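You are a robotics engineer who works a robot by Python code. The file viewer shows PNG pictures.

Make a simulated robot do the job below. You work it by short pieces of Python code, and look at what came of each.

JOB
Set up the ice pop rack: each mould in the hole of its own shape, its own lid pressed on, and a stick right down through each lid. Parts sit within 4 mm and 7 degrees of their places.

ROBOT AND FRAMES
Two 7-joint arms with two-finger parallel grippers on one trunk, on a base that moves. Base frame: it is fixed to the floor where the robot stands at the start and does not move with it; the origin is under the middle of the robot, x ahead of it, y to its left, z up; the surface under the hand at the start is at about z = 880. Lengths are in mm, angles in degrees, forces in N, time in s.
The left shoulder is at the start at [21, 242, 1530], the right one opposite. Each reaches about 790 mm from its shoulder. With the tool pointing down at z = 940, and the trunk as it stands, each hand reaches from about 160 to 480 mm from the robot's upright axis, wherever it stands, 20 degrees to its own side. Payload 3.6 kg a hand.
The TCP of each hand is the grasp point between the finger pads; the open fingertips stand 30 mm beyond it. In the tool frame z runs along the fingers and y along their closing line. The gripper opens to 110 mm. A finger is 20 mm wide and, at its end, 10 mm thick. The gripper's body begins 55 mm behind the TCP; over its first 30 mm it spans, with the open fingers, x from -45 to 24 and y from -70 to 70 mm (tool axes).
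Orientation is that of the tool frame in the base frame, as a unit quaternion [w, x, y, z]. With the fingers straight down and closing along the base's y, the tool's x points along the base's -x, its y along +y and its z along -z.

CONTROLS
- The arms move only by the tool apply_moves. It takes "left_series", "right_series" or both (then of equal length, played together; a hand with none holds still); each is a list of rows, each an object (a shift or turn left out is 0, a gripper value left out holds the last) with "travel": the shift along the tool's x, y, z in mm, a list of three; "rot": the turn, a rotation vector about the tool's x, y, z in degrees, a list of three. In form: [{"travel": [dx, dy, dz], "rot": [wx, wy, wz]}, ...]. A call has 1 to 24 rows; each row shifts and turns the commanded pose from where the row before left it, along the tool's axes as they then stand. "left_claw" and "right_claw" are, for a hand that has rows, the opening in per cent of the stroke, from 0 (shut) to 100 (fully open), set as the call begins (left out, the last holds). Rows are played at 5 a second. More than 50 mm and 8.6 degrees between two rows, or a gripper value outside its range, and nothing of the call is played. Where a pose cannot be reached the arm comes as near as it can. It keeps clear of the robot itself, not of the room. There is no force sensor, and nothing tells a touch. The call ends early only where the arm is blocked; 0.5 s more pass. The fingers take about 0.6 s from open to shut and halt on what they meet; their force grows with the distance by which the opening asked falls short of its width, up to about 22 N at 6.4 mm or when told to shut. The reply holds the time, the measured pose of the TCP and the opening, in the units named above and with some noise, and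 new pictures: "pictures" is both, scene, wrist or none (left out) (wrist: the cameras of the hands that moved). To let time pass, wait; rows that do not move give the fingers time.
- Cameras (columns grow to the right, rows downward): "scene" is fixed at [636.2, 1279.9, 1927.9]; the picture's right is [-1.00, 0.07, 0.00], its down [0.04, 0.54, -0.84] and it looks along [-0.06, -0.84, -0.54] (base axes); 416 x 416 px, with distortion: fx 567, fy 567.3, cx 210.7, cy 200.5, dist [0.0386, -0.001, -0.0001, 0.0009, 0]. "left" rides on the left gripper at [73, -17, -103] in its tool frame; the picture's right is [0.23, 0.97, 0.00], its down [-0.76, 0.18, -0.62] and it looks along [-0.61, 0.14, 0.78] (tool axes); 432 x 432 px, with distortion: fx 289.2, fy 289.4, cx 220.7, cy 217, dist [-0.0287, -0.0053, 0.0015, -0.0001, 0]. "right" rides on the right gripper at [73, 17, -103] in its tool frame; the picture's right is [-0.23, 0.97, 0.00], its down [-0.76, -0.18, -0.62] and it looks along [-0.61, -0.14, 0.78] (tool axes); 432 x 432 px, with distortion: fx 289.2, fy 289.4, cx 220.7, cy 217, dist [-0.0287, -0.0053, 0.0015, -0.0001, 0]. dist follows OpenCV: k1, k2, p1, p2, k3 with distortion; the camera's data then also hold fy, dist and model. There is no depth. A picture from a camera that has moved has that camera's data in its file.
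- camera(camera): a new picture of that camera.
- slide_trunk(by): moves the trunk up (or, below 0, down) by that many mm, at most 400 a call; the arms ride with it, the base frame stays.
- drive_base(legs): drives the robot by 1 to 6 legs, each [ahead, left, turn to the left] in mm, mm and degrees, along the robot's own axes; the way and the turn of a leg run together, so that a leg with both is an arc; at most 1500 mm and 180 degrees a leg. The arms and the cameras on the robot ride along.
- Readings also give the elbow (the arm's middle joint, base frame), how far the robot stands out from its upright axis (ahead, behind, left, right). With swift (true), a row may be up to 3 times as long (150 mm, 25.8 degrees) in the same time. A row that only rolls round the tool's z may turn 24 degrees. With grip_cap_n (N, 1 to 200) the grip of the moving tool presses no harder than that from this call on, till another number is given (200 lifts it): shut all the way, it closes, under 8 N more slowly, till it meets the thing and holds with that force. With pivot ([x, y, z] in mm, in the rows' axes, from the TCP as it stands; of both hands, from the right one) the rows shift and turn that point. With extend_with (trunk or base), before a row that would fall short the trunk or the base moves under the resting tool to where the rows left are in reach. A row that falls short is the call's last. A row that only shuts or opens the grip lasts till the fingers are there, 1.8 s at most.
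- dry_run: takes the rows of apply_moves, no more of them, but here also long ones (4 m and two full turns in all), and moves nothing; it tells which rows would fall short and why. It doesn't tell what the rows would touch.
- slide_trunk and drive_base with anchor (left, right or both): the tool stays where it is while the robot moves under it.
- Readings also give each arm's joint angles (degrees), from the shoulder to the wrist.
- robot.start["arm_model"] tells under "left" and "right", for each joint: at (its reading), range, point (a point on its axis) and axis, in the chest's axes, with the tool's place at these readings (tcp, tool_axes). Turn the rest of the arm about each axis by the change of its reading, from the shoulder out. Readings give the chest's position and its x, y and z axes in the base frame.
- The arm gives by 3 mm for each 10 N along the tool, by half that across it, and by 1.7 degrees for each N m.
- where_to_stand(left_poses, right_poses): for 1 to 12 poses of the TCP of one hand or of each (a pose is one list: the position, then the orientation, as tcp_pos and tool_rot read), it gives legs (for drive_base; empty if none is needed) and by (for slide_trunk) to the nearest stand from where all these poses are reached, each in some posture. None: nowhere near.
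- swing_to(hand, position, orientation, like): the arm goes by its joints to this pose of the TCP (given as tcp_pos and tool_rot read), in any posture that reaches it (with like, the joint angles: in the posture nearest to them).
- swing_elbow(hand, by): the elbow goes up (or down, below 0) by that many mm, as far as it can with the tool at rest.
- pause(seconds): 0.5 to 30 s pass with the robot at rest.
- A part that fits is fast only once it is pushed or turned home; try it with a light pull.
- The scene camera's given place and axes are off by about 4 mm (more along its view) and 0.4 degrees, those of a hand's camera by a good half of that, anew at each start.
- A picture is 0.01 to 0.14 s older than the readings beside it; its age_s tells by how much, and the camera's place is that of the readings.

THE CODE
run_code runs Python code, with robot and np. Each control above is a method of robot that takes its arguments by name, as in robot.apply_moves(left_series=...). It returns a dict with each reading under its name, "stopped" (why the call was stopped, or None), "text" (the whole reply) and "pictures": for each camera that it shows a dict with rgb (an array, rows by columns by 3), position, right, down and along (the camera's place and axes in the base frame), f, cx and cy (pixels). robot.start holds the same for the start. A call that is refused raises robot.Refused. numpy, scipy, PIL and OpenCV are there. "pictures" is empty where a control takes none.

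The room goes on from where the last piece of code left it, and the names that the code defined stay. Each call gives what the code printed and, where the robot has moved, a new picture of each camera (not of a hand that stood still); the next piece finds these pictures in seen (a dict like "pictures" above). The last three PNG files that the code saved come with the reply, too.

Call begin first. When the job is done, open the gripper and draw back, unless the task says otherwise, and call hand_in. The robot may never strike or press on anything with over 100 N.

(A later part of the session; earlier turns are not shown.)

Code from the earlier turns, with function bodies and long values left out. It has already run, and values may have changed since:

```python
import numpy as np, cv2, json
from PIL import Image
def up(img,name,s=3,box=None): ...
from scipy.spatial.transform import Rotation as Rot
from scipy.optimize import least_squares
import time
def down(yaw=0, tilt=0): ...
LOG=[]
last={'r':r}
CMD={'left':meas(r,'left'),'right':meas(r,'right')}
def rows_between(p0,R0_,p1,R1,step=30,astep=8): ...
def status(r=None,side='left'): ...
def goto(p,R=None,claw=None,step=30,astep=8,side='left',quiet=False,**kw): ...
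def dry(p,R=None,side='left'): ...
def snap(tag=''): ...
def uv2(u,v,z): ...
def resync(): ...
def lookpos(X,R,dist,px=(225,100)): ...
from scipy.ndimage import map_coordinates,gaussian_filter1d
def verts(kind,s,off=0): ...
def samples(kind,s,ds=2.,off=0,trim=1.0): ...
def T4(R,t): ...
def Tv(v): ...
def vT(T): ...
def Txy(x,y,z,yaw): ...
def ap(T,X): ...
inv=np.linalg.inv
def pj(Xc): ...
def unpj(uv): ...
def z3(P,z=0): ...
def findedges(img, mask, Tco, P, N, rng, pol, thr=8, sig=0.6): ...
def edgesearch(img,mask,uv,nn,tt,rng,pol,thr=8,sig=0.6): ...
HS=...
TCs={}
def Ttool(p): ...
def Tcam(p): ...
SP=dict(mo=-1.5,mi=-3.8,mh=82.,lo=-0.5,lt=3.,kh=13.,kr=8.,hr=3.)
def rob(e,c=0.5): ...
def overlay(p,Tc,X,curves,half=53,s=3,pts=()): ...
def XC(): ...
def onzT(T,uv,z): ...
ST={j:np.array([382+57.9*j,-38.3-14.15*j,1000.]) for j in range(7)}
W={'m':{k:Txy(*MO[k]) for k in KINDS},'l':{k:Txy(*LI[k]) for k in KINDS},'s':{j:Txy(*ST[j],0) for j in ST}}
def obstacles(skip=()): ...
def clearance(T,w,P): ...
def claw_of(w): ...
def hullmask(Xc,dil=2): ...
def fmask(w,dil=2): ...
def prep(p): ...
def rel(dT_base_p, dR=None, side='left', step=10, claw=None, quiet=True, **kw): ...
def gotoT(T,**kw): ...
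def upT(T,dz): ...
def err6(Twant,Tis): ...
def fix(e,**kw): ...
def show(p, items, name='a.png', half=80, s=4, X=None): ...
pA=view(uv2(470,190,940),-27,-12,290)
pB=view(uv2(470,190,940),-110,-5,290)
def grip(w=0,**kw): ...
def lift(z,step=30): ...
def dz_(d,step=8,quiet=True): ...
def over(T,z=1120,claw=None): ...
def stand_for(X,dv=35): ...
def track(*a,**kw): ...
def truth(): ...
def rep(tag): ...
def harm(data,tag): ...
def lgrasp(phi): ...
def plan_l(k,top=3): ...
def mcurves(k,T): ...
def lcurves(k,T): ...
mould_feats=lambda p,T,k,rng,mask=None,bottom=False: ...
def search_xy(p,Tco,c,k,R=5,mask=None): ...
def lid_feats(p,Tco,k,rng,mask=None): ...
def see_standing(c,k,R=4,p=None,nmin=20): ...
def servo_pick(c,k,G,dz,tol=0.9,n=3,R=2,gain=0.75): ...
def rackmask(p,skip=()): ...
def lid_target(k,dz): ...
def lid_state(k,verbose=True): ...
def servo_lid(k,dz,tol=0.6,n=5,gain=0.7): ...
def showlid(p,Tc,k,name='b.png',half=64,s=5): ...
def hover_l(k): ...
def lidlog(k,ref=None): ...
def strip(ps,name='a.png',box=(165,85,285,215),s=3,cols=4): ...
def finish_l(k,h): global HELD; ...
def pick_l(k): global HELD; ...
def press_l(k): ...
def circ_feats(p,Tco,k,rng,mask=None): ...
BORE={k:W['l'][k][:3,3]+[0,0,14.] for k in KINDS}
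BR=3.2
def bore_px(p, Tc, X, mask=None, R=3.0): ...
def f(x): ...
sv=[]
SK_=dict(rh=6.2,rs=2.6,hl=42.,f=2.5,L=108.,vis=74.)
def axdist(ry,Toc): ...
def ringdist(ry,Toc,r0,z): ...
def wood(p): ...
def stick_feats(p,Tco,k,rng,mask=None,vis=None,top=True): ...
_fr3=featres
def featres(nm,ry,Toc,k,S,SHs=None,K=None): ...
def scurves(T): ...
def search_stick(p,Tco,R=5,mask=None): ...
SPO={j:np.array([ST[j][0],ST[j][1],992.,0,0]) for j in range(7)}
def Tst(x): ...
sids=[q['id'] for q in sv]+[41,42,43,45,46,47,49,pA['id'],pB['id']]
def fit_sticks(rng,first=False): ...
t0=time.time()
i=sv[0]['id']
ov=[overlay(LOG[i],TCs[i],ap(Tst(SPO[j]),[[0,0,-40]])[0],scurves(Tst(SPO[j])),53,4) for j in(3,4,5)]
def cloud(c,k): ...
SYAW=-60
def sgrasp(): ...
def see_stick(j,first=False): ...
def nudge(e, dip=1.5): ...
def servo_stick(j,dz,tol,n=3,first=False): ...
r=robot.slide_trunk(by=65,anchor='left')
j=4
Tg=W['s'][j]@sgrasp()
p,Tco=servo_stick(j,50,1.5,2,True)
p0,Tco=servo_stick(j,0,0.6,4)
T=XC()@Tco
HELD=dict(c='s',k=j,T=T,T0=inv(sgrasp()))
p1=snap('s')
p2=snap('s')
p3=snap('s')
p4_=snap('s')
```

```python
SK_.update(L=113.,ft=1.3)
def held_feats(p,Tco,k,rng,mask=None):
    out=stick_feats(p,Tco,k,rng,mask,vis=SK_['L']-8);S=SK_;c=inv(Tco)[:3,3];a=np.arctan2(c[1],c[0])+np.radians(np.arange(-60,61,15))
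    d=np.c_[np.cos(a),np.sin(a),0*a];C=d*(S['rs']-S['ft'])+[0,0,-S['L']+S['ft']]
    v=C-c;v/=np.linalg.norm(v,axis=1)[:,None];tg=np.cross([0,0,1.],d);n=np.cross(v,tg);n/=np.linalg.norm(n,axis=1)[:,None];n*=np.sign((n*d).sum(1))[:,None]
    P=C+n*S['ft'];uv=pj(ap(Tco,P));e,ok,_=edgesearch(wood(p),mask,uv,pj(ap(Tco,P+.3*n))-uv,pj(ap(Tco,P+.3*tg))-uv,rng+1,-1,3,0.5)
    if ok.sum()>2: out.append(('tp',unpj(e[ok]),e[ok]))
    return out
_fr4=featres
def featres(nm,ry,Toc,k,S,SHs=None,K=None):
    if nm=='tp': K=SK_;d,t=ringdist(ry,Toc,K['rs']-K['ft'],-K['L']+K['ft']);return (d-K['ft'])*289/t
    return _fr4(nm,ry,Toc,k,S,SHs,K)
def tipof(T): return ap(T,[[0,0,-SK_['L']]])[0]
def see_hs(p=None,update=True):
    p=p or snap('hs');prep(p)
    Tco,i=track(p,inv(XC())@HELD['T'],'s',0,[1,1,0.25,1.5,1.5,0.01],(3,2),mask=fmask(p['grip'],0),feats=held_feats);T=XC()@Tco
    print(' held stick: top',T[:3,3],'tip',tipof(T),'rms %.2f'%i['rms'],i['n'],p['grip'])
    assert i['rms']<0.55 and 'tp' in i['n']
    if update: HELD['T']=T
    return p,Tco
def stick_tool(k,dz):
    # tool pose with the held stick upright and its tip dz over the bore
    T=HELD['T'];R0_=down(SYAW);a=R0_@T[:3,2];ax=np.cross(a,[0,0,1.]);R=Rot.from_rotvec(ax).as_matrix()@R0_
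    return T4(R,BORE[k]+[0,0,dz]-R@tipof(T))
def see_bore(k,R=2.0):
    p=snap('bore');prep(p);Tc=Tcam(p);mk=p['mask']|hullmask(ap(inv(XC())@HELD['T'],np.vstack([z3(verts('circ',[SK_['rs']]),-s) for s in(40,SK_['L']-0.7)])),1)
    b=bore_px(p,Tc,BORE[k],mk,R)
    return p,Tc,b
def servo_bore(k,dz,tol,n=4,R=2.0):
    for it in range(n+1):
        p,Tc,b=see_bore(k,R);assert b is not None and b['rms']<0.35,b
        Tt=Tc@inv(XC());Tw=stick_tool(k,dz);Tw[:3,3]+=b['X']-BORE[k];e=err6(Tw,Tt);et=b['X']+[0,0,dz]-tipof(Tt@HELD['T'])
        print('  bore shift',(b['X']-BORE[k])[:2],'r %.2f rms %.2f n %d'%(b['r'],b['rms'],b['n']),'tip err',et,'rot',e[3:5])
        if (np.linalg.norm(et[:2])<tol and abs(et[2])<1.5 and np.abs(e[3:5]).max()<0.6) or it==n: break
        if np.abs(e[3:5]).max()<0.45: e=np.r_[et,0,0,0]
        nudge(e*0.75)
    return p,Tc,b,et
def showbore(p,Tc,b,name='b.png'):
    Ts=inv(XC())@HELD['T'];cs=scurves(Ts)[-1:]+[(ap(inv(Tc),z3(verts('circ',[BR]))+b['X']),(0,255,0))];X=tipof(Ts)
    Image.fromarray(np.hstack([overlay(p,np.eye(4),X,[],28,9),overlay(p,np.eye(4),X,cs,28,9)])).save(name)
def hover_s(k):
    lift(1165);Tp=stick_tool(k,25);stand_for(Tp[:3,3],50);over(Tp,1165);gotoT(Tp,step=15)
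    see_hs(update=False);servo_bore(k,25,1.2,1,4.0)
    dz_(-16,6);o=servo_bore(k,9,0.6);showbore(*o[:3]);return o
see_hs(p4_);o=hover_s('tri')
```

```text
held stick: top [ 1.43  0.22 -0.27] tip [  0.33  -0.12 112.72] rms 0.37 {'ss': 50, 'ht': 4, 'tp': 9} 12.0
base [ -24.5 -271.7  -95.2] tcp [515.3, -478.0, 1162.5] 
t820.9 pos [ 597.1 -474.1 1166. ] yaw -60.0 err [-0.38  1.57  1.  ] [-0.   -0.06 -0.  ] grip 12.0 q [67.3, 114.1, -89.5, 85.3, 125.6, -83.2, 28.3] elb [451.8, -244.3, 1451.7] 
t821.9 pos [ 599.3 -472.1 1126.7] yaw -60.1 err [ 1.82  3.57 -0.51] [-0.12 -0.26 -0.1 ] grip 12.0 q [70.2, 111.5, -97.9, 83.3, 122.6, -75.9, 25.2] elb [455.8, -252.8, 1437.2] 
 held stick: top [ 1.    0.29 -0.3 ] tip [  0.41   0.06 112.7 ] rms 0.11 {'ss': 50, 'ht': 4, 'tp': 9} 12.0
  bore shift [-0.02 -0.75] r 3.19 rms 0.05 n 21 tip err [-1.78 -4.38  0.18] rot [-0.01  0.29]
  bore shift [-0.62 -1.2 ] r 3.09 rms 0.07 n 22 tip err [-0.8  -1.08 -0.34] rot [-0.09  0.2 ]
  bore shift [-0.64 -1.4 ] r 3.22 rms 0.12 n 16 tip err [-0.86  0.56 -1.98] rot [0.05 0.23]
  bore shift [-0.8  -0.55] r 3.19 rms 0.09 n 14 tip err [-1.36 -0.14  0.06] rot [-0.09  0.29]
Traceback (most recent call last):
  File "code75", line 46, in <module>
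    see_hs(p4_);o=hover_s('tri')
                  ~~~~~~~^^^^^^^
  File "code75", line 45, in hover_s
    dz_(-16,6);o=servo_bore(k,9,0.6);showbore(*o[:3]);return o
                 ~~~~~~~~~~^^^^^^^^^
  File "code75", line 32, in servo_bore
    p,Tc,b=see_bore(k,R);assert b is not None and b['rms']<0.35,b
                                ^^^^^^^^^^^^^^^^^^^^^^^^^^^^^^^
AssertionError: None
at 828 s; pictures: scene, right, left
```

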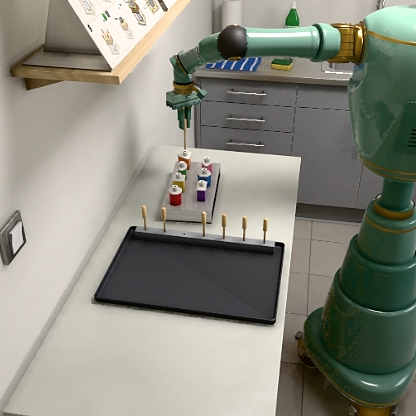

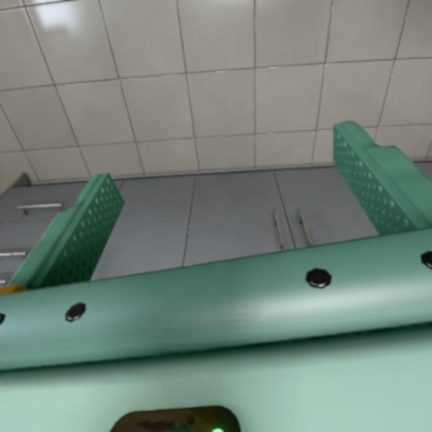

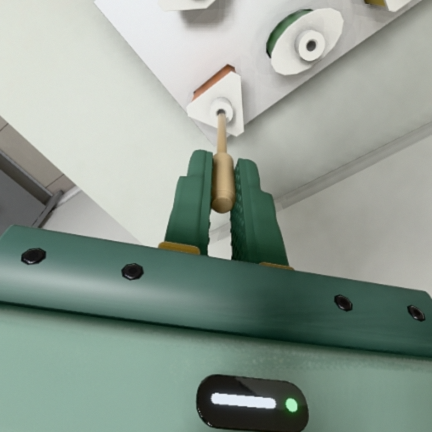

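```python
def bore_arc(p,Tc,X,R=2.0):
    prep(p);img=p['g'];Ti=inv(Tc);P,N=samples('circ',[BR],0.6);best=(-1e9,)
    Ts=inv(XC())@HELD['T'];sm=np.zeros((1728,1728),np.uint8)
    q=pj(ap(Ts,np.vstack([z3(verts('circ',[SK_['rs']]),-s) for s in(40,SK_['L']-0.7)])));cv2.fillConvexPoly(sm,cv2.convexHull(np.round(q*4).astype(np.int32)),1)
    hid=lambda q:map_coordinates(sm,[q[:,1]*4,q[:,0]*4],order=0)>0
    for dx in np.arange(-R,R+.01,0.4):
        for dy in np.arange(-R,R+.01,0.4):
            a,b=[pj(ap(Ti,z3(P+N*o)+X+[dx,dy,0])) for o in(-0.8,0.8)];ok=~hid(a)&~hid(b)
            s=np.clip(map_coordinates(img,[b[:,1],b[:,0]],order=1)-map_coordinates(img,[a[:,1],a[:,0]],order=1),-30,120)[ok].sum()
            if s>best[0]: best=(s,dx,dy)
    c=X+[best[1],best[2],0]
    for rng in(1.75,1.25):
        uv,ok,n=findedges(img,None,Ti@Txy(*c,0),z3(P),z3(N),rng,1,10,0.4);ok&=~hid(uv-n*1.2)
        if ok.sum()<7: return None
        xy=onzT(Tc,uv[ok],X[2])[:,:2]
        o=least_squares(lambda v:np.r_[np.linalg.norm(xy-v[:2],axis=1)-BR,(v-X[:2])*0.05],c[:2],loss='soft_l1',f_scale=0.15);c=np.r_[o.x,X[2]]
    return dict(X=c,r=BR,rms=np.sqrt((o.fun[:-2]**2).mean()),n=int(ok.sum()))
def see_bore(k,R=2.0):
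    p=snap('bore');Tc=Tcam(p);return p,Tc,bore_arc(p,Tc,BORE[k],R)
see_hs()
o=servo_bore('tri',9,0.6);showbore(*o[:3])
```

```text
held stick: top [ 1.01  0.37 -0.29] tip [  0.51   0.02 112.71] rms 0.13 {'ss': 50, 'ht': 4, 'tp': 9} 12.0
  bore shift [-0.76 -2.07] r 3.20 rms 0.18 n 22 tip err [ 0.23 -0.63 -0.49] rot [-0.19  0.07]
  bore shift [-0.76 -0.14] r 3.20 rms 0.15 n 22 tip err [0.13 0.14 0.29] rot [-0.34  0.06]
at 831 s; pictures: scene, b.png
```

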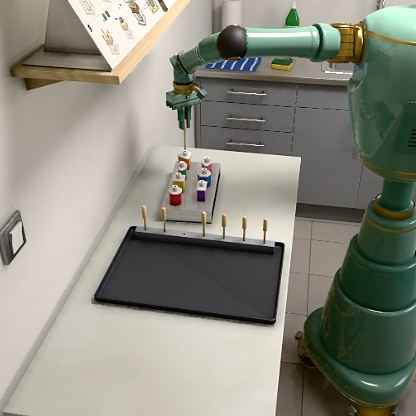

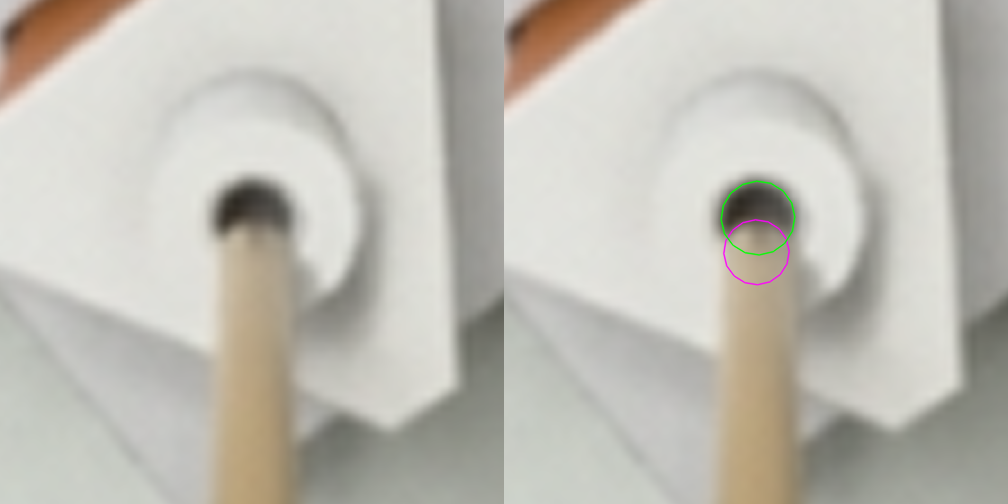

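```python
def slog(k,z0=0):
    p=snap('ins');Tt=Ttool(p);tp=tipof(Tt@HELD['T'])-BORE[k];lag=Tt[2,3]-CMD['left'][0][2]-z0
    print('  tip rel bore',tp,'lag %.1f'%lag,p['grip']);return p,tp,lag
k='tri';p,tp,z0=slog(k);seq=[p]
for d in (6,4,4,6,10):
    dz_(-d,3);p,tp,lag=slog(k,z0);seq.append(p)
    if lag>3: break
strip(seq,box=(190,80,252,220),s=3.5,cols=6)
```

```text
tip rel bore [-0.87 -0.19  8.77] lag -0.2 12.0
  tip rel bore [-1.44 -0.26  1.82] lag -1.0 12.0
  tip rel bore [-0.73 -0.66 -2.  ] lag -0.8 12.0
  tip rel bore [-0.33 -0.53 -6.15] lag -0.9 12.0
  tip rel bore [ -1.76  -0.33 -10.83] lag 0.4 12.0
  tip rel bore [ -0.4   -0.06 -21.25] lag -0.0 12.0
at 838 s; pictures: scene, left, a.png
```

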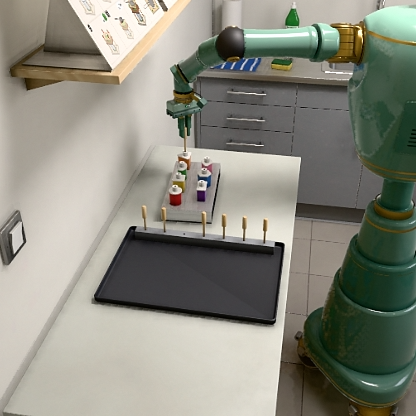

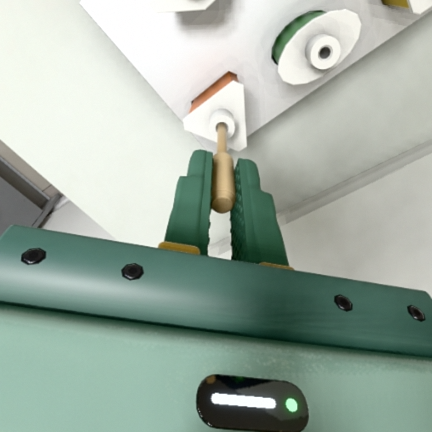

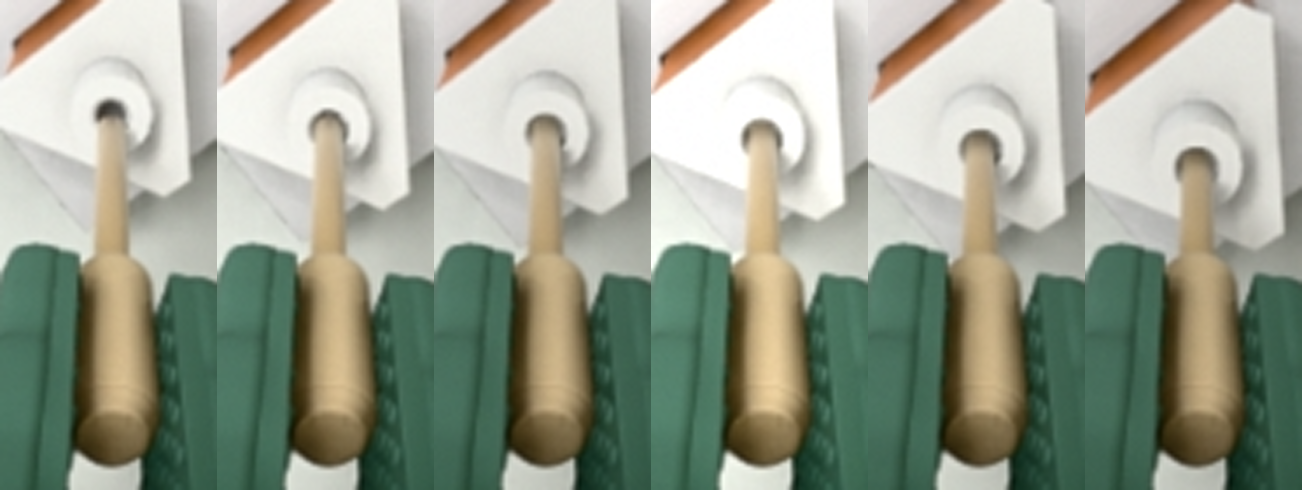

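```python
seq=[]
for d in (14,14,12,4,3,3,3,3,3):
    dz_(-d,4);p,tp,lag=slog(k,z0);seq.append(p)
    if lag>4: break
strip(seq[-5:],box=(180,110,262,220),s=3.3,cols=5)
```

```text
tip rel bore [ -0.82  -0.53 -35.11] lag 0.1 12.0
  tip rel bore [ -0.5    0.25 -50.36] lag -1.1 12.0
  tip rel bore [ -1.9    0.04 -61.24] lag -0.0 12.0
  tip rel bore [ -1.89  -0.43 -66.78] lag -1.6 12.0
  tip rel bore [ -2.99  -0.83 -68.68] lag -0.4 12.0
  tip rel bore [ -1.47  -0.29 -72.11] lag -0.9 12.0
  tip rel bore [ -0.8   -0.52 -74.09] lag 0.1 12.0
  tip rel bore [ -1.05  -0.76 -74.02] lag 3.2 12.0
  tip rel bore [ -0.73  -0.91 -74.15] lag 6.1 12.0
at 849 s; pictures: scene, left, a.png
```

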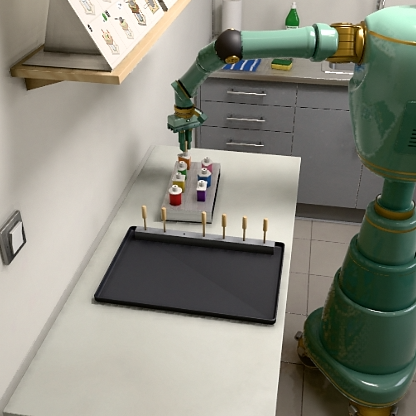

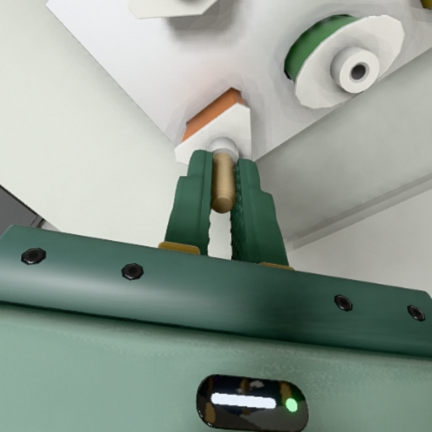

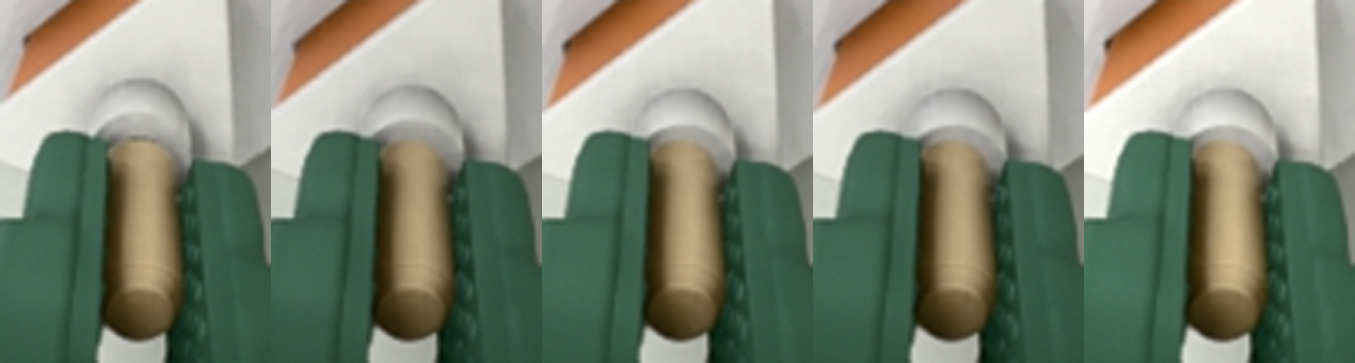

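```python
seq=[p];dz_(lag,3);seq.append(slog(k,z0)[0]);dz_(8,2);seq.append(slog(k,z0)[0])
strip(seq,box=(170,80,272,220),s=4,cols=3)
```

```text
tip rel bore [ -0.75  -0.23 -74.16] lag -0.0 12.0
  tip rel bore [ -2.15  -1.37 -66.01] lag 0.1 12.0
at 852 s; pictures: scene, left, a.png
```

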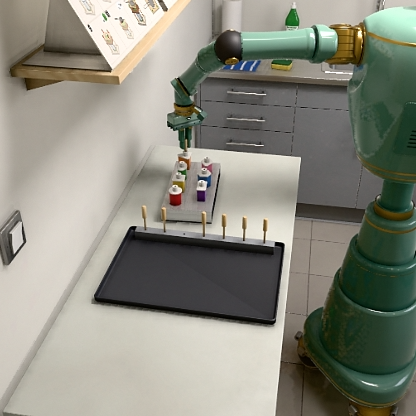

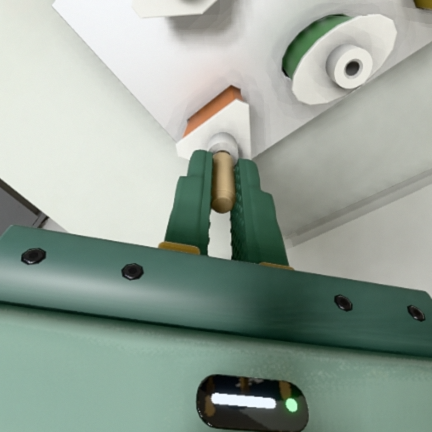

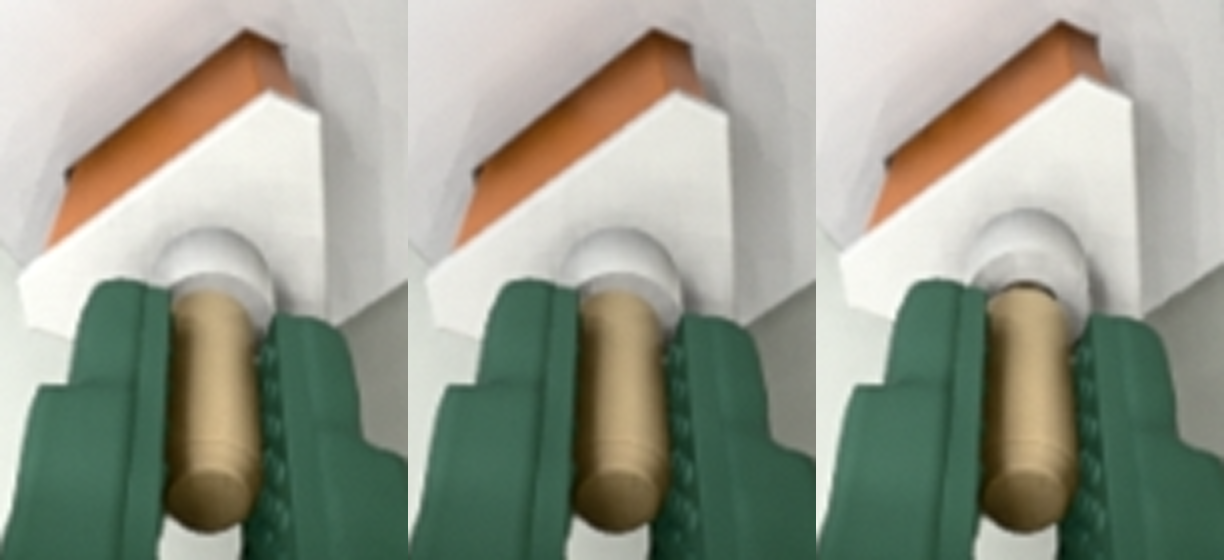

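```python
STUCK={}
def release_s(k,z0):
    global HELD
    p,tp,lag=slog(k,z0)
    assert -76.5<tp[2]<-72.3 and lag>1.2
    dz_(lag-0.7,3);grip(34);j=HELD['k'];HELD={};W['s'][j]=Txy(*(BORE[k]+[0,0,38.9]),0);STUCK[k]=j
    dz_(50,13);p,Tco,Tw=see_stick(j);show(p,[('s',j,Tco)],X=ap(Tco,[[0,0,-35]])[0],half=64,s=4,name='c.png')
dz_(-11.5,3);release_s(k,z0)
lift(1120)
R=down(-10,30);P=lookpos(BORE['tri']+[0,0,10],R,215,(225,120));print(P,dry(P,R))
print(clearance(T4(R,P),34,obstacles()))
```

```text
tip rel bore [ -0.58  -1.06 -73.77] lag 3.9 12.0
 grip 34.0 
 stick 4 shift [-0.36 -1.12 -0.01 -0.01  0.  ] rms 0.09 {'hs': 30, 'ht': 9}
[ 549.42 -468.96 1086.7 ] every row is in reach
42.92087976654237
at 857 s; pictures: scene, left, c.png
```

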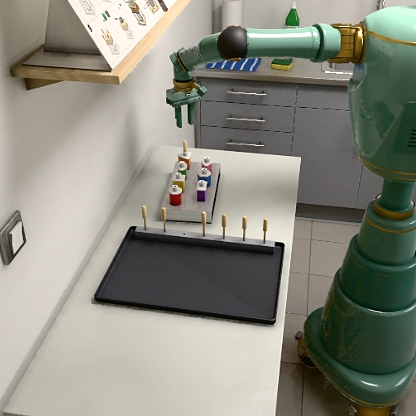

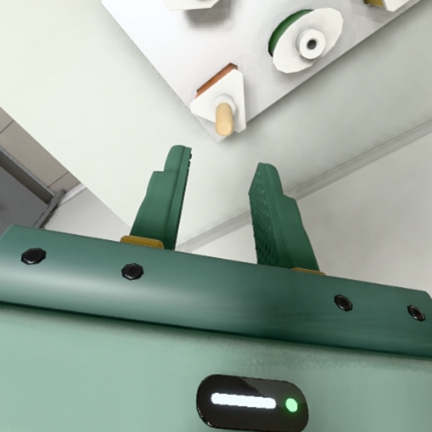

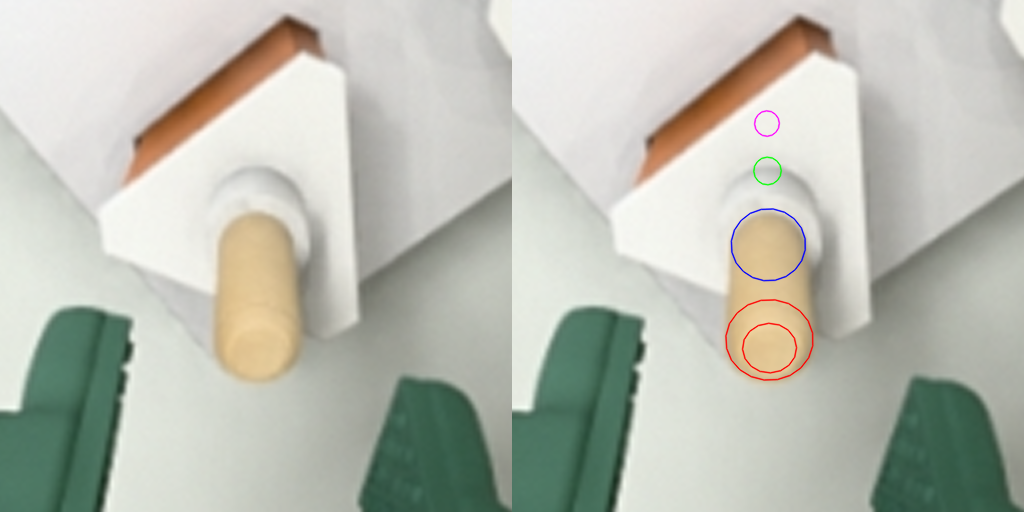

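```python
R=down(-20,38);P=lookpos(BORE['tri']+[0,0,0],R,240,(225,112));print(P,dry(P,R),clearance(T4(R,P),110,obstacles()))
goto([P[0],P[1],1120],R,claw=100);goto(P,R);p=snap('side');up(p['rgb'],'a.png',4,(120,30,432,220))
```

```text
[ 522.94 -451.62 1087.51] every row is in reach 73.05416225466303
t859.5 pos [ 520.1 -452.8 1117.7] yaw -20.0 err [-2.84 -1.18 -2.3 ] [-0.   -0.31  0.03] grip 110.0 q [77.9, 125.0, -116.1, 128.3, 45.7, -70.7, 126.7] elb [432.2, -177.4, 1431.7] 
t860.4 pos [ 522.5 -453.2 1086. ] yaw -20.1 err [-0.44 -1.58 -1.51] [-0.02 -0.41  0.04] grip 110.0 q [79.8, 120.9, -123.1, 124.5, 39.9, -68.6, 131.4] elb [443.1, -192.4, 1422.2]
at 861 s; pictures: scene, left, a.png
```

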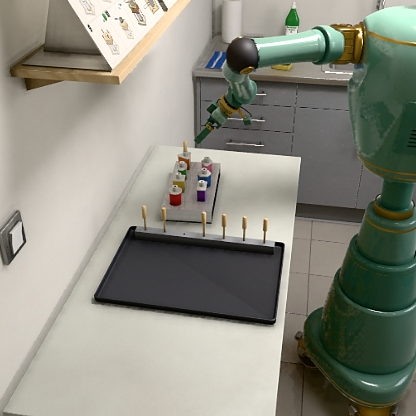

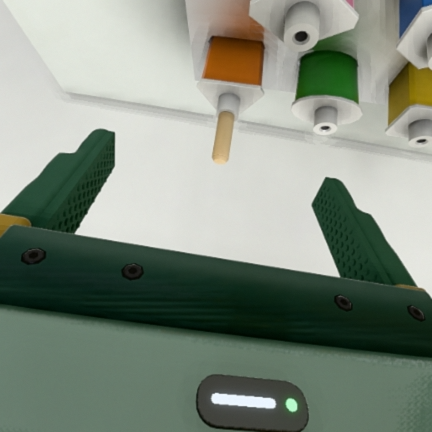

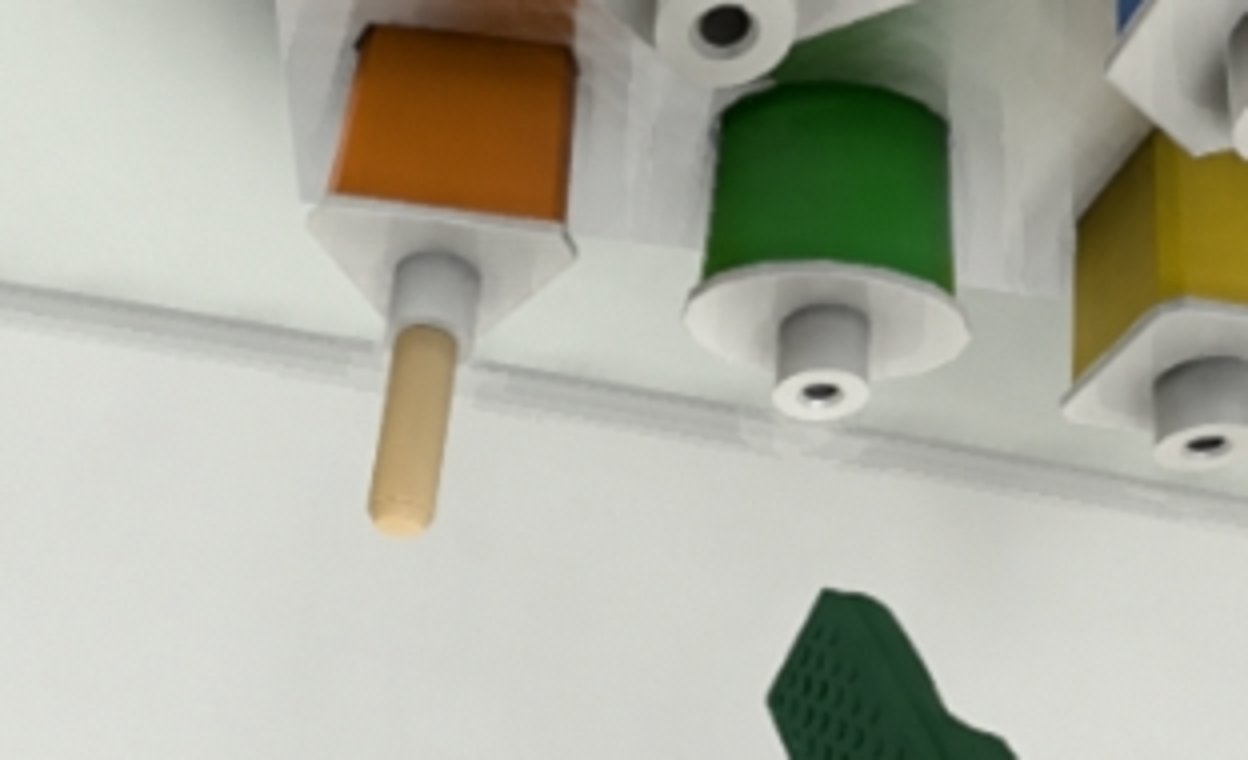

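```python
def pick_s(j):
    global HELD
    Tg=W['s'][j]@sgrasp();c=clearance(Tg,36,obstacles([('s',j)]));assert c>10,c
    lift(1130);stand_for(Tg[:3,3]);over(Tg,1110,claw_of(36));d=dry(Tg[:3,3]);assert 'every row' in d,d
    gotoT(upT(Tg,50),quiet=True);servo_stick(j,50,1.5,2,True)
    gotoT(upT(Tg,8),step=14,quiet=True);servo_stick(j,8,1.0,1)
    gotoT(Tg,step=4);p0,Tco=servo_stick(j,0,0.6,4)
    grip(0);assert 11<last['r']['left_grip_width']<13.5
    T=XC()@Tco;HELD=dict(c='s',k=j,T=T,T0=inv(sgrasp()));del W['s'][j]
    dz_(42,5);dz_(45,15);p,Tco=see_hs();p,Tco=see_hs(p)
def insert_s(k):
    p,tp,z0=slog(k);ref=tp.copy();seq=[p]
    for d in (6,6,6,12,20,20):
        dz_(-d,3 if d<10 else 5);p,tp,lag=slog(k,z0);seq.append(p)
        if lag>3: strip(seq,box=(190,80,252,220),s=3,cols=7);raise RuntimeError('caught')
        if d>=12 and np.linalg.norm((tp-ref)[:2])>1.5: rel(np.r_[(ref-tp)[:2]*0.6,0])
    dz_(-(tp[2]+74.1)-4,3);seq.append(snap('ins'))
    strip(seq,box=(190,80,252,220),s=2.5,cols=8)
    release_s(k,z0)
lift(1140);goto(CMD['left'][0],down(SYAW))
pick_s(3);o=hover_s('dia')
```

```text
t863.7 pos [ 521.1 -453.4 1138. ] yaw -59.8 err [-1.84 -1.78 -2.  ] [-0.17 -0.3   0.16] grip 110.0 q [59.6, 121.1, -91.9, 106.6, 116.6, -67.4, 36.8] elb [440.8, -217.3, 1480.3] 
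base [-70.8  85.  -94.6] tcp [563.0, -86.3, 1128.4] 
t868.1 pos [ 554.9  -80.9 1110.3] yaw -59.8 err [-0.5   0.17  0.3 ] [-0.06 -0.1   0.16] grip 36.3 q [59.5, 119.4, -96.6, 107.2, 112.6, -61.8, 36.2] elb [484.1, 140.6, 1475.2] 
 stick 3 shift [ 0.6   0.48  0.06  0.01 -0.  ] rms 0.16 {'hs': 30, 'ss': 20, 'ht': 9}
  pick err [-0.86 -0.69 -1.15  0.03  0.03  0.05]
 stick 3 shift [-0.25 -0.55 -0.01 -0.04  0.05] rms 0.26 {'hs': 30, 'ss': 24, 'ht': 9}
  pick err [ 0.27 -0.9  -1.03  0.07  0.01  0.02]
t871.9 pos [554.6 -81.1 996.7] yaw -59.9 err [-0.8  -0.03  1.04] [-0.1   0.06  0.1 ] grip 36.3 q [59.6, 104.3, -114.4, 95.9, 104.8, -40.0, 32.3] elb [503.8, 82.1, 1425.7] 
 stick 3 shift [-0.08 -0.09 -0.13 -0.1   0.11] rms 0.27 {'hs': 30, 'ss': 24, 'ht': 9}
  pick err [ 1.17 -0.38 -1.5   0.14  0.04 -0.02]
 stick 3 shift [-0.5  -0.3  -0.09 -0.09  0.11] rms 0.27 {'hs': 30, 'ss': 26, 'ht': 9}
  pick err [ 0.02 -0.96  0.1   0.12  0.05 -0.09]
 stick 3 shift [ 0.41 -0.12 -0.1  -0.04  0.05] rms 0.27 {'hs': 30, 'ss': 24, 'ht': 9}
  pick err [-0.24  0.57  0.01 -0.05  0.05 -0.09]
 grip 11.7 
 held stick: top [ 1.42  0.34 -1.02] tip [ -0.05  -0.16 111.97] rms 0.36 {'ss': 50, 'ht': 4, 'tp': 9} 11.7
 held stick: top [ 1.53  0.41 -1.06] tip [ -0.06  -0.19 111.93] rms 0.35 {'ss': 50, 'ht': 4, 'tp': 9} 11.7
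base [ -19.1 -236.1  -94.1] tcp [526.7, -406.8, 1165.0] 
t884.7 pos [ 525.5 -425.2 1165.9] yaw -60.2 err [0.4  0.06 0.9 ] [ 0.08 -0.14 -0.16] grip 11.7 q [57.2, 120.7, -84.9, 107.8, 120.0, -73.9, 40.3] elb [452.5, -182.5, 1488.5] 
t886.5 pos [ 524.1 -427.4 1126.1] yaw -59.9 err [-1.   -2.14 -0.32] [-0.08 -0.19  0.1 ] grip 11.7 q [56.9, 116.8, -90.4, 105.9, 115.3, -66.7, 39.5] elb [459.9, -198.6, 1474.0] 
 held stick: top [ 0.99  0.49 -1.06] tip [ -0.15  -0.13 111.93] rms 0.21 {'ss': 50, 'ht': 4, 'tp': 9} 11.7
  bore shift [-1.05 -0.21] r 3.20 rms 0.11 n 33 tip err [-0.28  1.84  0.19] rot [-0.14  0.1 ]
  bore shift [-1.29 -0.11] r 3.20 rms 0.05 n 33 tip err [ 0.19  0.12 -0.27] rot [-0.06  0.19]
  bore shift [-1.14 -0.5 ] r 3.20 rms 0.05 n 21 tip err [-0.43 -0.84  0.19] rot [-0.11  0.1 ]
  bore shift [-0.6  -0.39] r 3.20 rms 0.22 n 26 tip err [-1.03 -0.1   0.35] rot [0.   0.09]
  bore shift [-0.44 -0.07] r 3.20 rms 0.15 n 24 tip err [ 0.37  0.11 -1.36] rot [0.04 0.15]
at 893 s; pictures: scene, right, left, b.png
```

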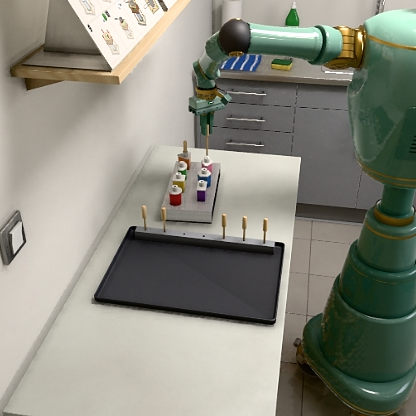

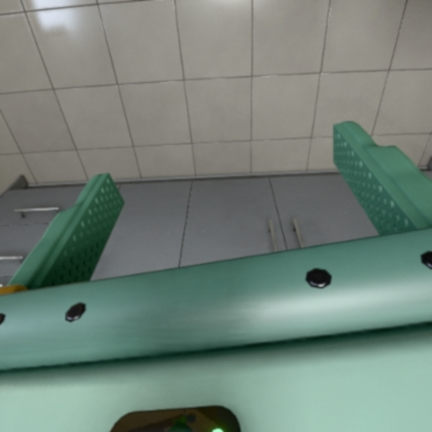

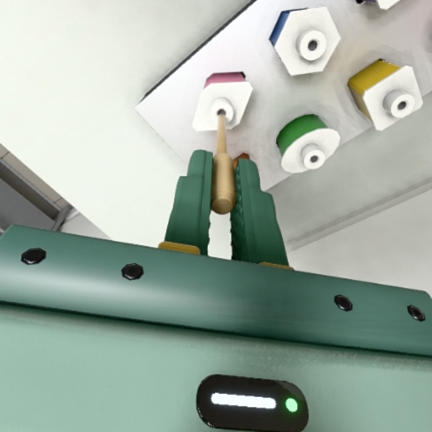

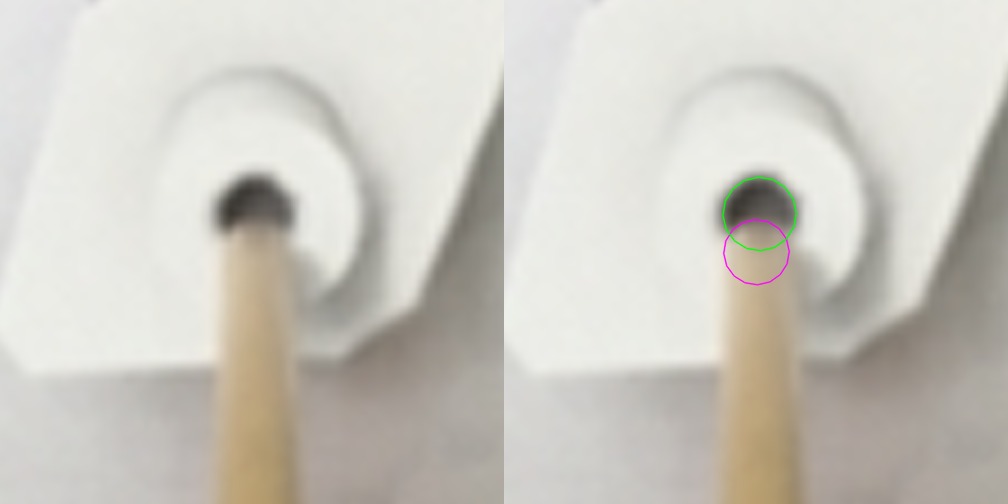

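```python
insert_s('dia')
pick_s(5);o=hover_s('ell')
```

```text
tip rel bore [-0.82 -0.22 10.19] lag 1.2 11.7
  tip rel bore [-1.78 -0.9   4.38] lag 0.2 11.7
  tip rel bore [-1.56 -0.55 -0.91] lag 0.9 11.7
  tip rel bore [-1.78 -0.3  -7.75] lag 0.1 11.7
  tip rel bore [ -0.62  -0.66 -20.05] lag -0.2 11.7
  tip rel bore [ -0.37  -0.53 -40.28] lag -0.5 11.7
  tip rel bore [ -0.1    1.69 -60.43] lag -0.6 11.7
  tip rel bore [ -0.75  -0.95 -74.27] lag 3.2 11.7
 grip 34.0 
 stick 3 shift [-0.2   0.03 -0.07 -0.   -0.  ] rms 0.14 {'hs': 30, 'ht': 9}
base [-25.1 103.7 -94.7] tcp [600.3, -100.2, 1131.9] 
t913.1 pos [ 670.9 -111.7 1109.1] yaw -60.0 err [-0.88 -1.09 -0.9 ] [-0.03  0.41 -0.  ] grip 35.8 q [59.5, 110.3, -94.0, 86.6, 123.7, -67.4, 24.1] elb [545.6, 101.3, 1448.2] 
 stick 5 shift [-0.41 -1.13  0.08  0.06 -0.05] rms 0.23 {'hs': 30, 'ss': 20, 'ht': 9}
  pick err [-0.77 -0.44  0.68 -0.06 -0.05  0.13]
 stick 5 shift [ 0.79 -0.16  0.01 -0.02  0.04] rms 0.24 {'hs': 30, 'ss': 24, 'ht': 9}
  pick err [ 0.07  0.87  0.54  0.06 -0.05  0.02]
t917.0 pos [ 671.  -112.9  994.1] yaw -60.0 err [-0.78 -2.29 -1.56] [-0.04  0.16 -0.  ] grip 35.8 q [56.0, 95.0, -110.9, 73.4, 129.0, -45.2, 10.5] elb [550.2, 39.8, 1398.1] 
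 stick 5 shift [-0.83 -0.37 -0.13 -0.06  0.07] rms 0.28 {'hs': 30, 'ss': 24, 'ht': 9}
  pick err [-0.56  1.69  0.98 -0.01 -0.09  0.08]
 stick 5 shift [ 0.15 -0.57 -0.07 -0.08  0.1 ] rms 0.28 {'hs': 30, 'ss': 24, 'ht': 9}
  pick err [ 0.52  0.19 -0.96  0.02 -0.13 -0.02]
 grip 12.0 
 held stick: top [ 0.67  0.41 -0.05] tip [  0.05   0.05 112.94] rms 0.40 {'ss': 50, 'ht': 4, 'tp': 9} 12.0
 held stick: top [ 0.74  0.41 -0.1 ] tip [  0.06   0.04 112.9 ] rms 0.39 {'ss': 50, 'ht': 4, 'tp': 9} 12.0
base [ -19.2 -191.9  -93.4] tcp [610.9, -388.5, 1165.3] 
t928.4 pos [ 610.1 -398.9 1163.6] yaw -60.0 err [-0.41 -0.54 -1.4 ] [ 0.12 -0.04 -0.  ] grip 12.0 q [53.4, 114.0, -81.1, 88.7, 128.2, -76.9, 27.5] elb [477.1, -172.6, 1466.1] 
t929.5 pos [ 611.2 -398.2 1125.6] yaw -60.0 err [ 0.69  0.16 -1.88] [ 0.08  0.12 -0.  ] grip 12.0 q [53.3, 110.8, -86.3, 86.7, 126.0, -70.2, 24.7] elb [479.8, -182.1, 1456.2] 
 held stick: top [ 0.4   0.3  -0.14] tip [  0.13   0.14 112.86] rms 0.15 {'ss': 50, 'ht': 4, 'tp': 9} 12.0
  bore shift [-0.61  0.4 ] r 3.20 rms 0.04 n 33 tip err [-0.45 -0.09  1.93] rot [-0.12 -0.05]
  bore shift [-0.97 -0.45] r 3.20 rms 0.10 n 33 tip err [ 0.35  0.18 -0.71] rot [-0.02 -0.01]
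  bore shift [-0.21 -0.66] r 3.20 rms 0.07 n 21 tip err [ 0.46 -1.2  -1.91] rot [-0.11 -0.14]
  bore shift [-0.36 -0.62] r 3.20 rms 0.15 n 24 tip err [0.17 0.74 0.82] rot [-0.07 -0.06]
  bore shift [-0.55 -0.89] r 3.20 rms 0.23 n 20 tip err [ 0.99 -0.16  0.08] rot [-0.06 -0.02]
  bore shift [-0.53 -0.71] r 3.20 rms 0.34 n 30 tip err [-0.48  0.64 -1.08] rot [-0.   -0.16]
  bore shift [ 0.7 -0.8] r 3.20 rms 0.07 n 22 tip err [ 0.42  0.15 -0.56] rot [-0.03 -0.05]
at 939 s; pictures: scene, right, left, a.png, c.png, b.png
```

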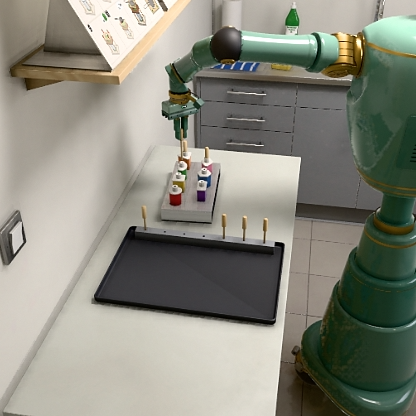

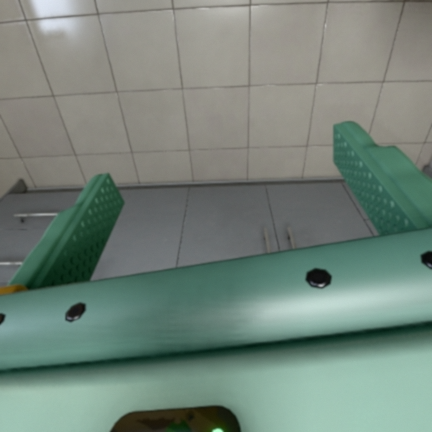

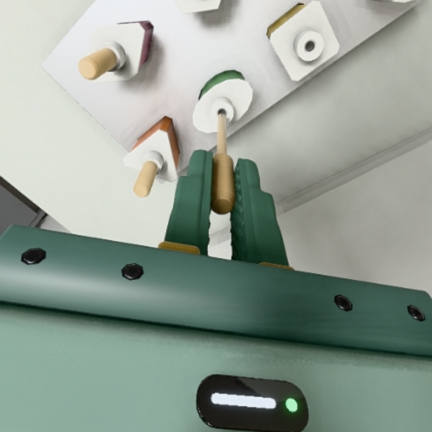

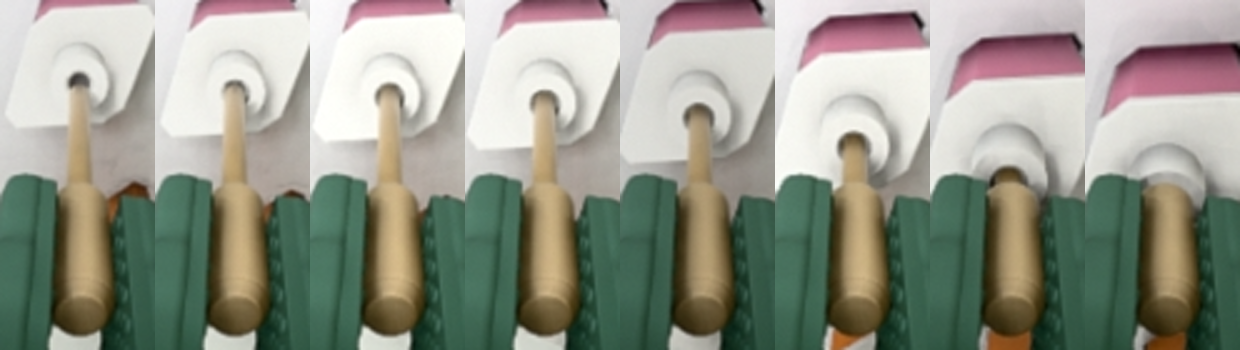

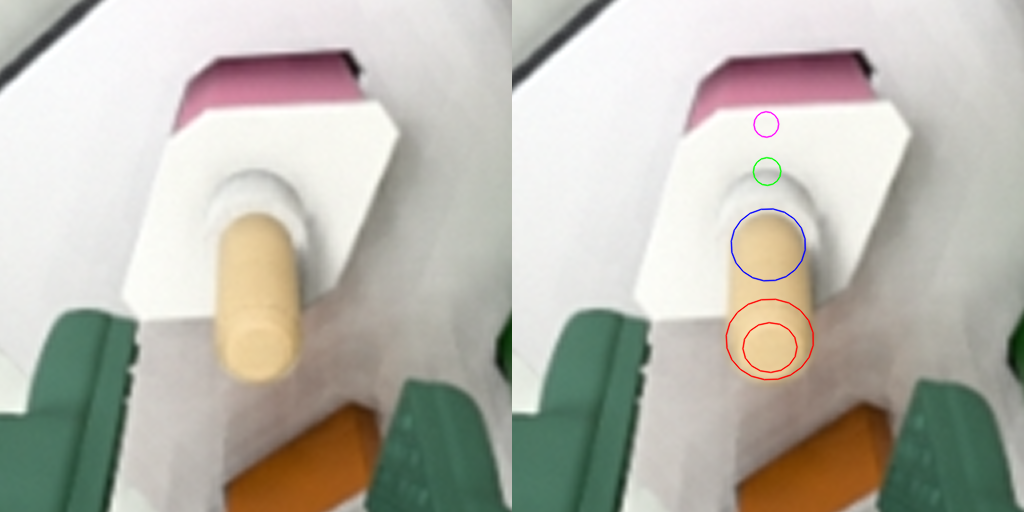

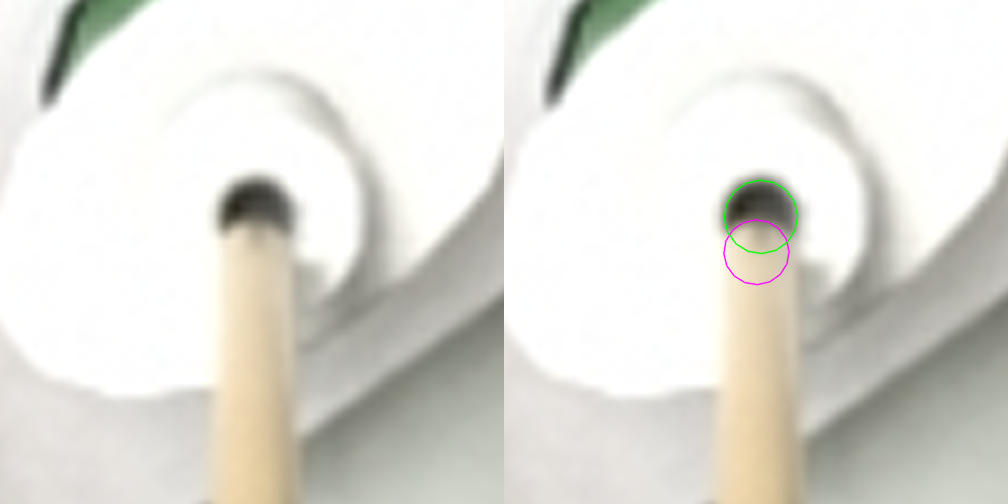

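```python
def insert_s(k):
    p,tp,z0=slog(k);ref=0.3*tp+0.7*np.array([-0.6,-0.4,0]);seq=[p]
    for d in (6,6,6,12,20,20):
        dz_(-d,3 if d<10 else 5);p,tp,lag=slog(k,z0);seq.append(p)
        if lag>3: strip(seq,box=(190,80,252,220),s=3,cols=7);raise RuntimeError('caught')
        if d>=12 and np.linalg.norm((tp-ref)[:2])>1.5: rel(np.r_[(ref-tp)[:2]*0.6,0])
    dz_(-(tp[2]+74.1)-4,3);seq.append(snap('ins'))
    strip(seq,box=(190,80,252,220),s=2.5,cols=8)
    release_s(k,z0)
def servo_bore(k,dz,tol,n=4,R=2.0):
    for it in range(n+1):
        p,Tc,b=see_bore(k,R);assert b is not None and b['rms']<0.45,b
        Tt=Tc@inv(XC());Tw=stick_tool(k,dz);Tw[:3,3]+=b['X']-BORE[k];e=err6(Tw,Tt);et=b['X']+[0,0,dz]-tipof(Tt@HELD['T'])
        print('  bore shift',(b['X']-BORE[k])[:2],'rms %.2f n %d'%(b['rms'],b['n']),'tip err',et,'rot',e[3:5])
        if (np.linalg.norm(et[:2])<tol and abs(et[2])<1.5 and np.abs(e[3:5]).max()<0.6) or it==n: break
        if np.abs(e[3:5]).max()<0.45: e=np.r_[et,0,0,0]
        nudge(e*(0.8 if np.abs(et).max()>2 else 0.55))
    return p,Tc,b,et
insert_s('ell')
pick_s(2);o=hover_s('hex')
```

```text
tip rel bore [ 0.29 -0.86  9.61] lag 0.6 12.0
  tip rel bore [0.04 0.57 2.93] lag -0.7 12.0
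  tip rel bore [-0.47  0.55 -2.6 ] lag -0.2 12.0
  tip rel bore [-0.49  0.92 -9.  ] lag -0.6 12.0
  tip rel bore [  1.35  -0.92 -20.58] lag -0.2 12.0
  tip rel bore [ -0.42  -0.52 -41.57] lag -1.2 12.0
  tip rel bore [ -1.06   1.46 -60.53] lag -0.1 12.0
  tip rel bore [ -1.22  -1.11 -75.  ] lag 3.0 12.0
 grip 33.9 
 stick 5 shift [-0.66 -0.68 -0.14 -0.02  0.  ] rms 0.16 {'hs': 30, 'ht': 9}
base [-127.5   88.6  -93.8] tcp [565.7, -100.4, 1128.1] 
t959.1 pos [ 495.6  -63.2 1112.3] yaw -60.3 err [-1.51  3.12  2.3 ] [-0.2   0.11 -0.26] grip 35.9 q [48.6, 118.8, -90.4, 108.0, 114.8, -55.8, 33.7] elb [430.4, 144.8, 1489.9] 
 stick 2 shift [-0.59  0.23 -0.02  0.03 -0.02] rms 0.19 {'hs': 30, 'ss': 20, 'ht': 9}
  pick err [-0.59 -0.63 -1.4   0.12 -0.2   0.15]
 stick 2 shift [ 0.81  0.4  -0.06 -0.01  0.02] rms 0.29 {'hs': 30, 'ss': 24, 'ht': 9}
  pick err [-0.54 -0.05 -1.02  0.16 -0.08  0.18]
t963.3 pos [498.  -66.2 997.7] yaw -60.3 err [0.89 0.12 1.94] [-0.2   0.11 -0.26] grip 35.9 q [48.9, 102.1, -106.2, 95.2, 106.8, -37.0, 30.7] elb [446.7, 84.9, 1429.7] 
 stick 2 shift [ 0.45 -0.46 -0.04 -0.05  0.07] rms 0.32 {'hs': 30, 'ss': 24, 'ht': 9}
  pick err [-0.6  -0.2  -1.97  0.21 -0.17  0.19]
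 stick 2 shift [-0.32  0.77 -0.15 -0.03  0.05] rms 0.33 {'hs': 30, 'ss': 24, 'ht': 9}
  pick err [-1.    0.6   0.71  0.13 -0.13  0.19]
 stick 2 shift [ 0.2   0.71 -0.18 -0.03  0.04] rms 0.32 {'hs': 30, 'ss': 24, 'ht': 9}
  pick err [ 0.88 -0.19 -0.52 -0.32  0.38 -0.36]
 stick 2 shift [-0.29 -0.12 -0.13 -0.06  0.07] rms 0.32 {'hs': 30, 'ss': 24, 'ht': 9}
  pick err [-0.75 -0.72  0.32 -0.07 -0.04  0.02]
 stick 2 shift [ 0.28  0.44 -0.09 -0.06  0.09] rms 0.32 {'hs': 30, 'ss': 24, 'ht': 9}
  pick err [ 0.29 -0.8  -0.62  0.01 -0.05  0.07]
 grip 11.8 
 held stick: top [-0.53  0.44 -0.41] tip [ -1.    -0.16 112.59] rms 0.38 {'ss': 50, 'ht': 4, 'tp': 9} 11.8
 held stick: top [-0.47  0.53 -0.45] tip [ -1.    -0.19 112.55] rms 0.38 {'ss': 50, 'ht': 4, 'tp': 9} 11.8
base [ -25.8 -160.5  -93.3] tcp [540.8, -323.1, 1164.2] 
t979.0 pos [ 538.3 -346.4 1162.8] yaw -59.6 err [ 0.53 -0.3  -2.2 ] [0.25 0.19 0.41] grip 11.8 q [47.2, 121.2, -79.7, 109.0, 121.5, -67.2, 38.2] elb [465.9, -115.3, 1506.9] 
t980.0 pos [ 538.1 -344.1 1125.8] yaw -59.7 err [ 0.33  2.   -1.55] [0.1  0.15 0.26] grip 11.8 q [46.7, 117.5, -84.6, 107.5, 116.7, -60.8, 37.6] elb [473.0, -128.6, 1490.6] 
 held stick: top [-0.49  0.28 -0.48] tip [ -1.12   0.16 112.52] rms 0.18 {'ss': 50, 'ht': 4, 'tp': 9} 11.8
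  bore shift [-0.17  0.05] rms 0.09 n 33 tip err [ 0.08 -1.39  1.57] rot [-0.15 -0.25]
  bore shift [-0.5  -0.05] rms 0.08 n 33 tip err [-0.05  0.04  0.8 ] rot [-0.26 -0.15]
  bore shift [-0.9  -0.76] rms 0.05 n 20 tip err [-0.3  -0.62  0.93] rot [-0.11 -0.22]
  bore shift [-0.53  0.12] rms 0.20 n 27 tip err [-0.23  0.72 -0.01] rot [-0.18 -0.14]
  bore shift [-0.27  0.21] rms 0.19 n 24 tip err [ 0.37  0.35 -0.55] rot [-0.18 -0.14]
at 987 s; pictures: scene, right, left, a.png, c.png, b.png
```

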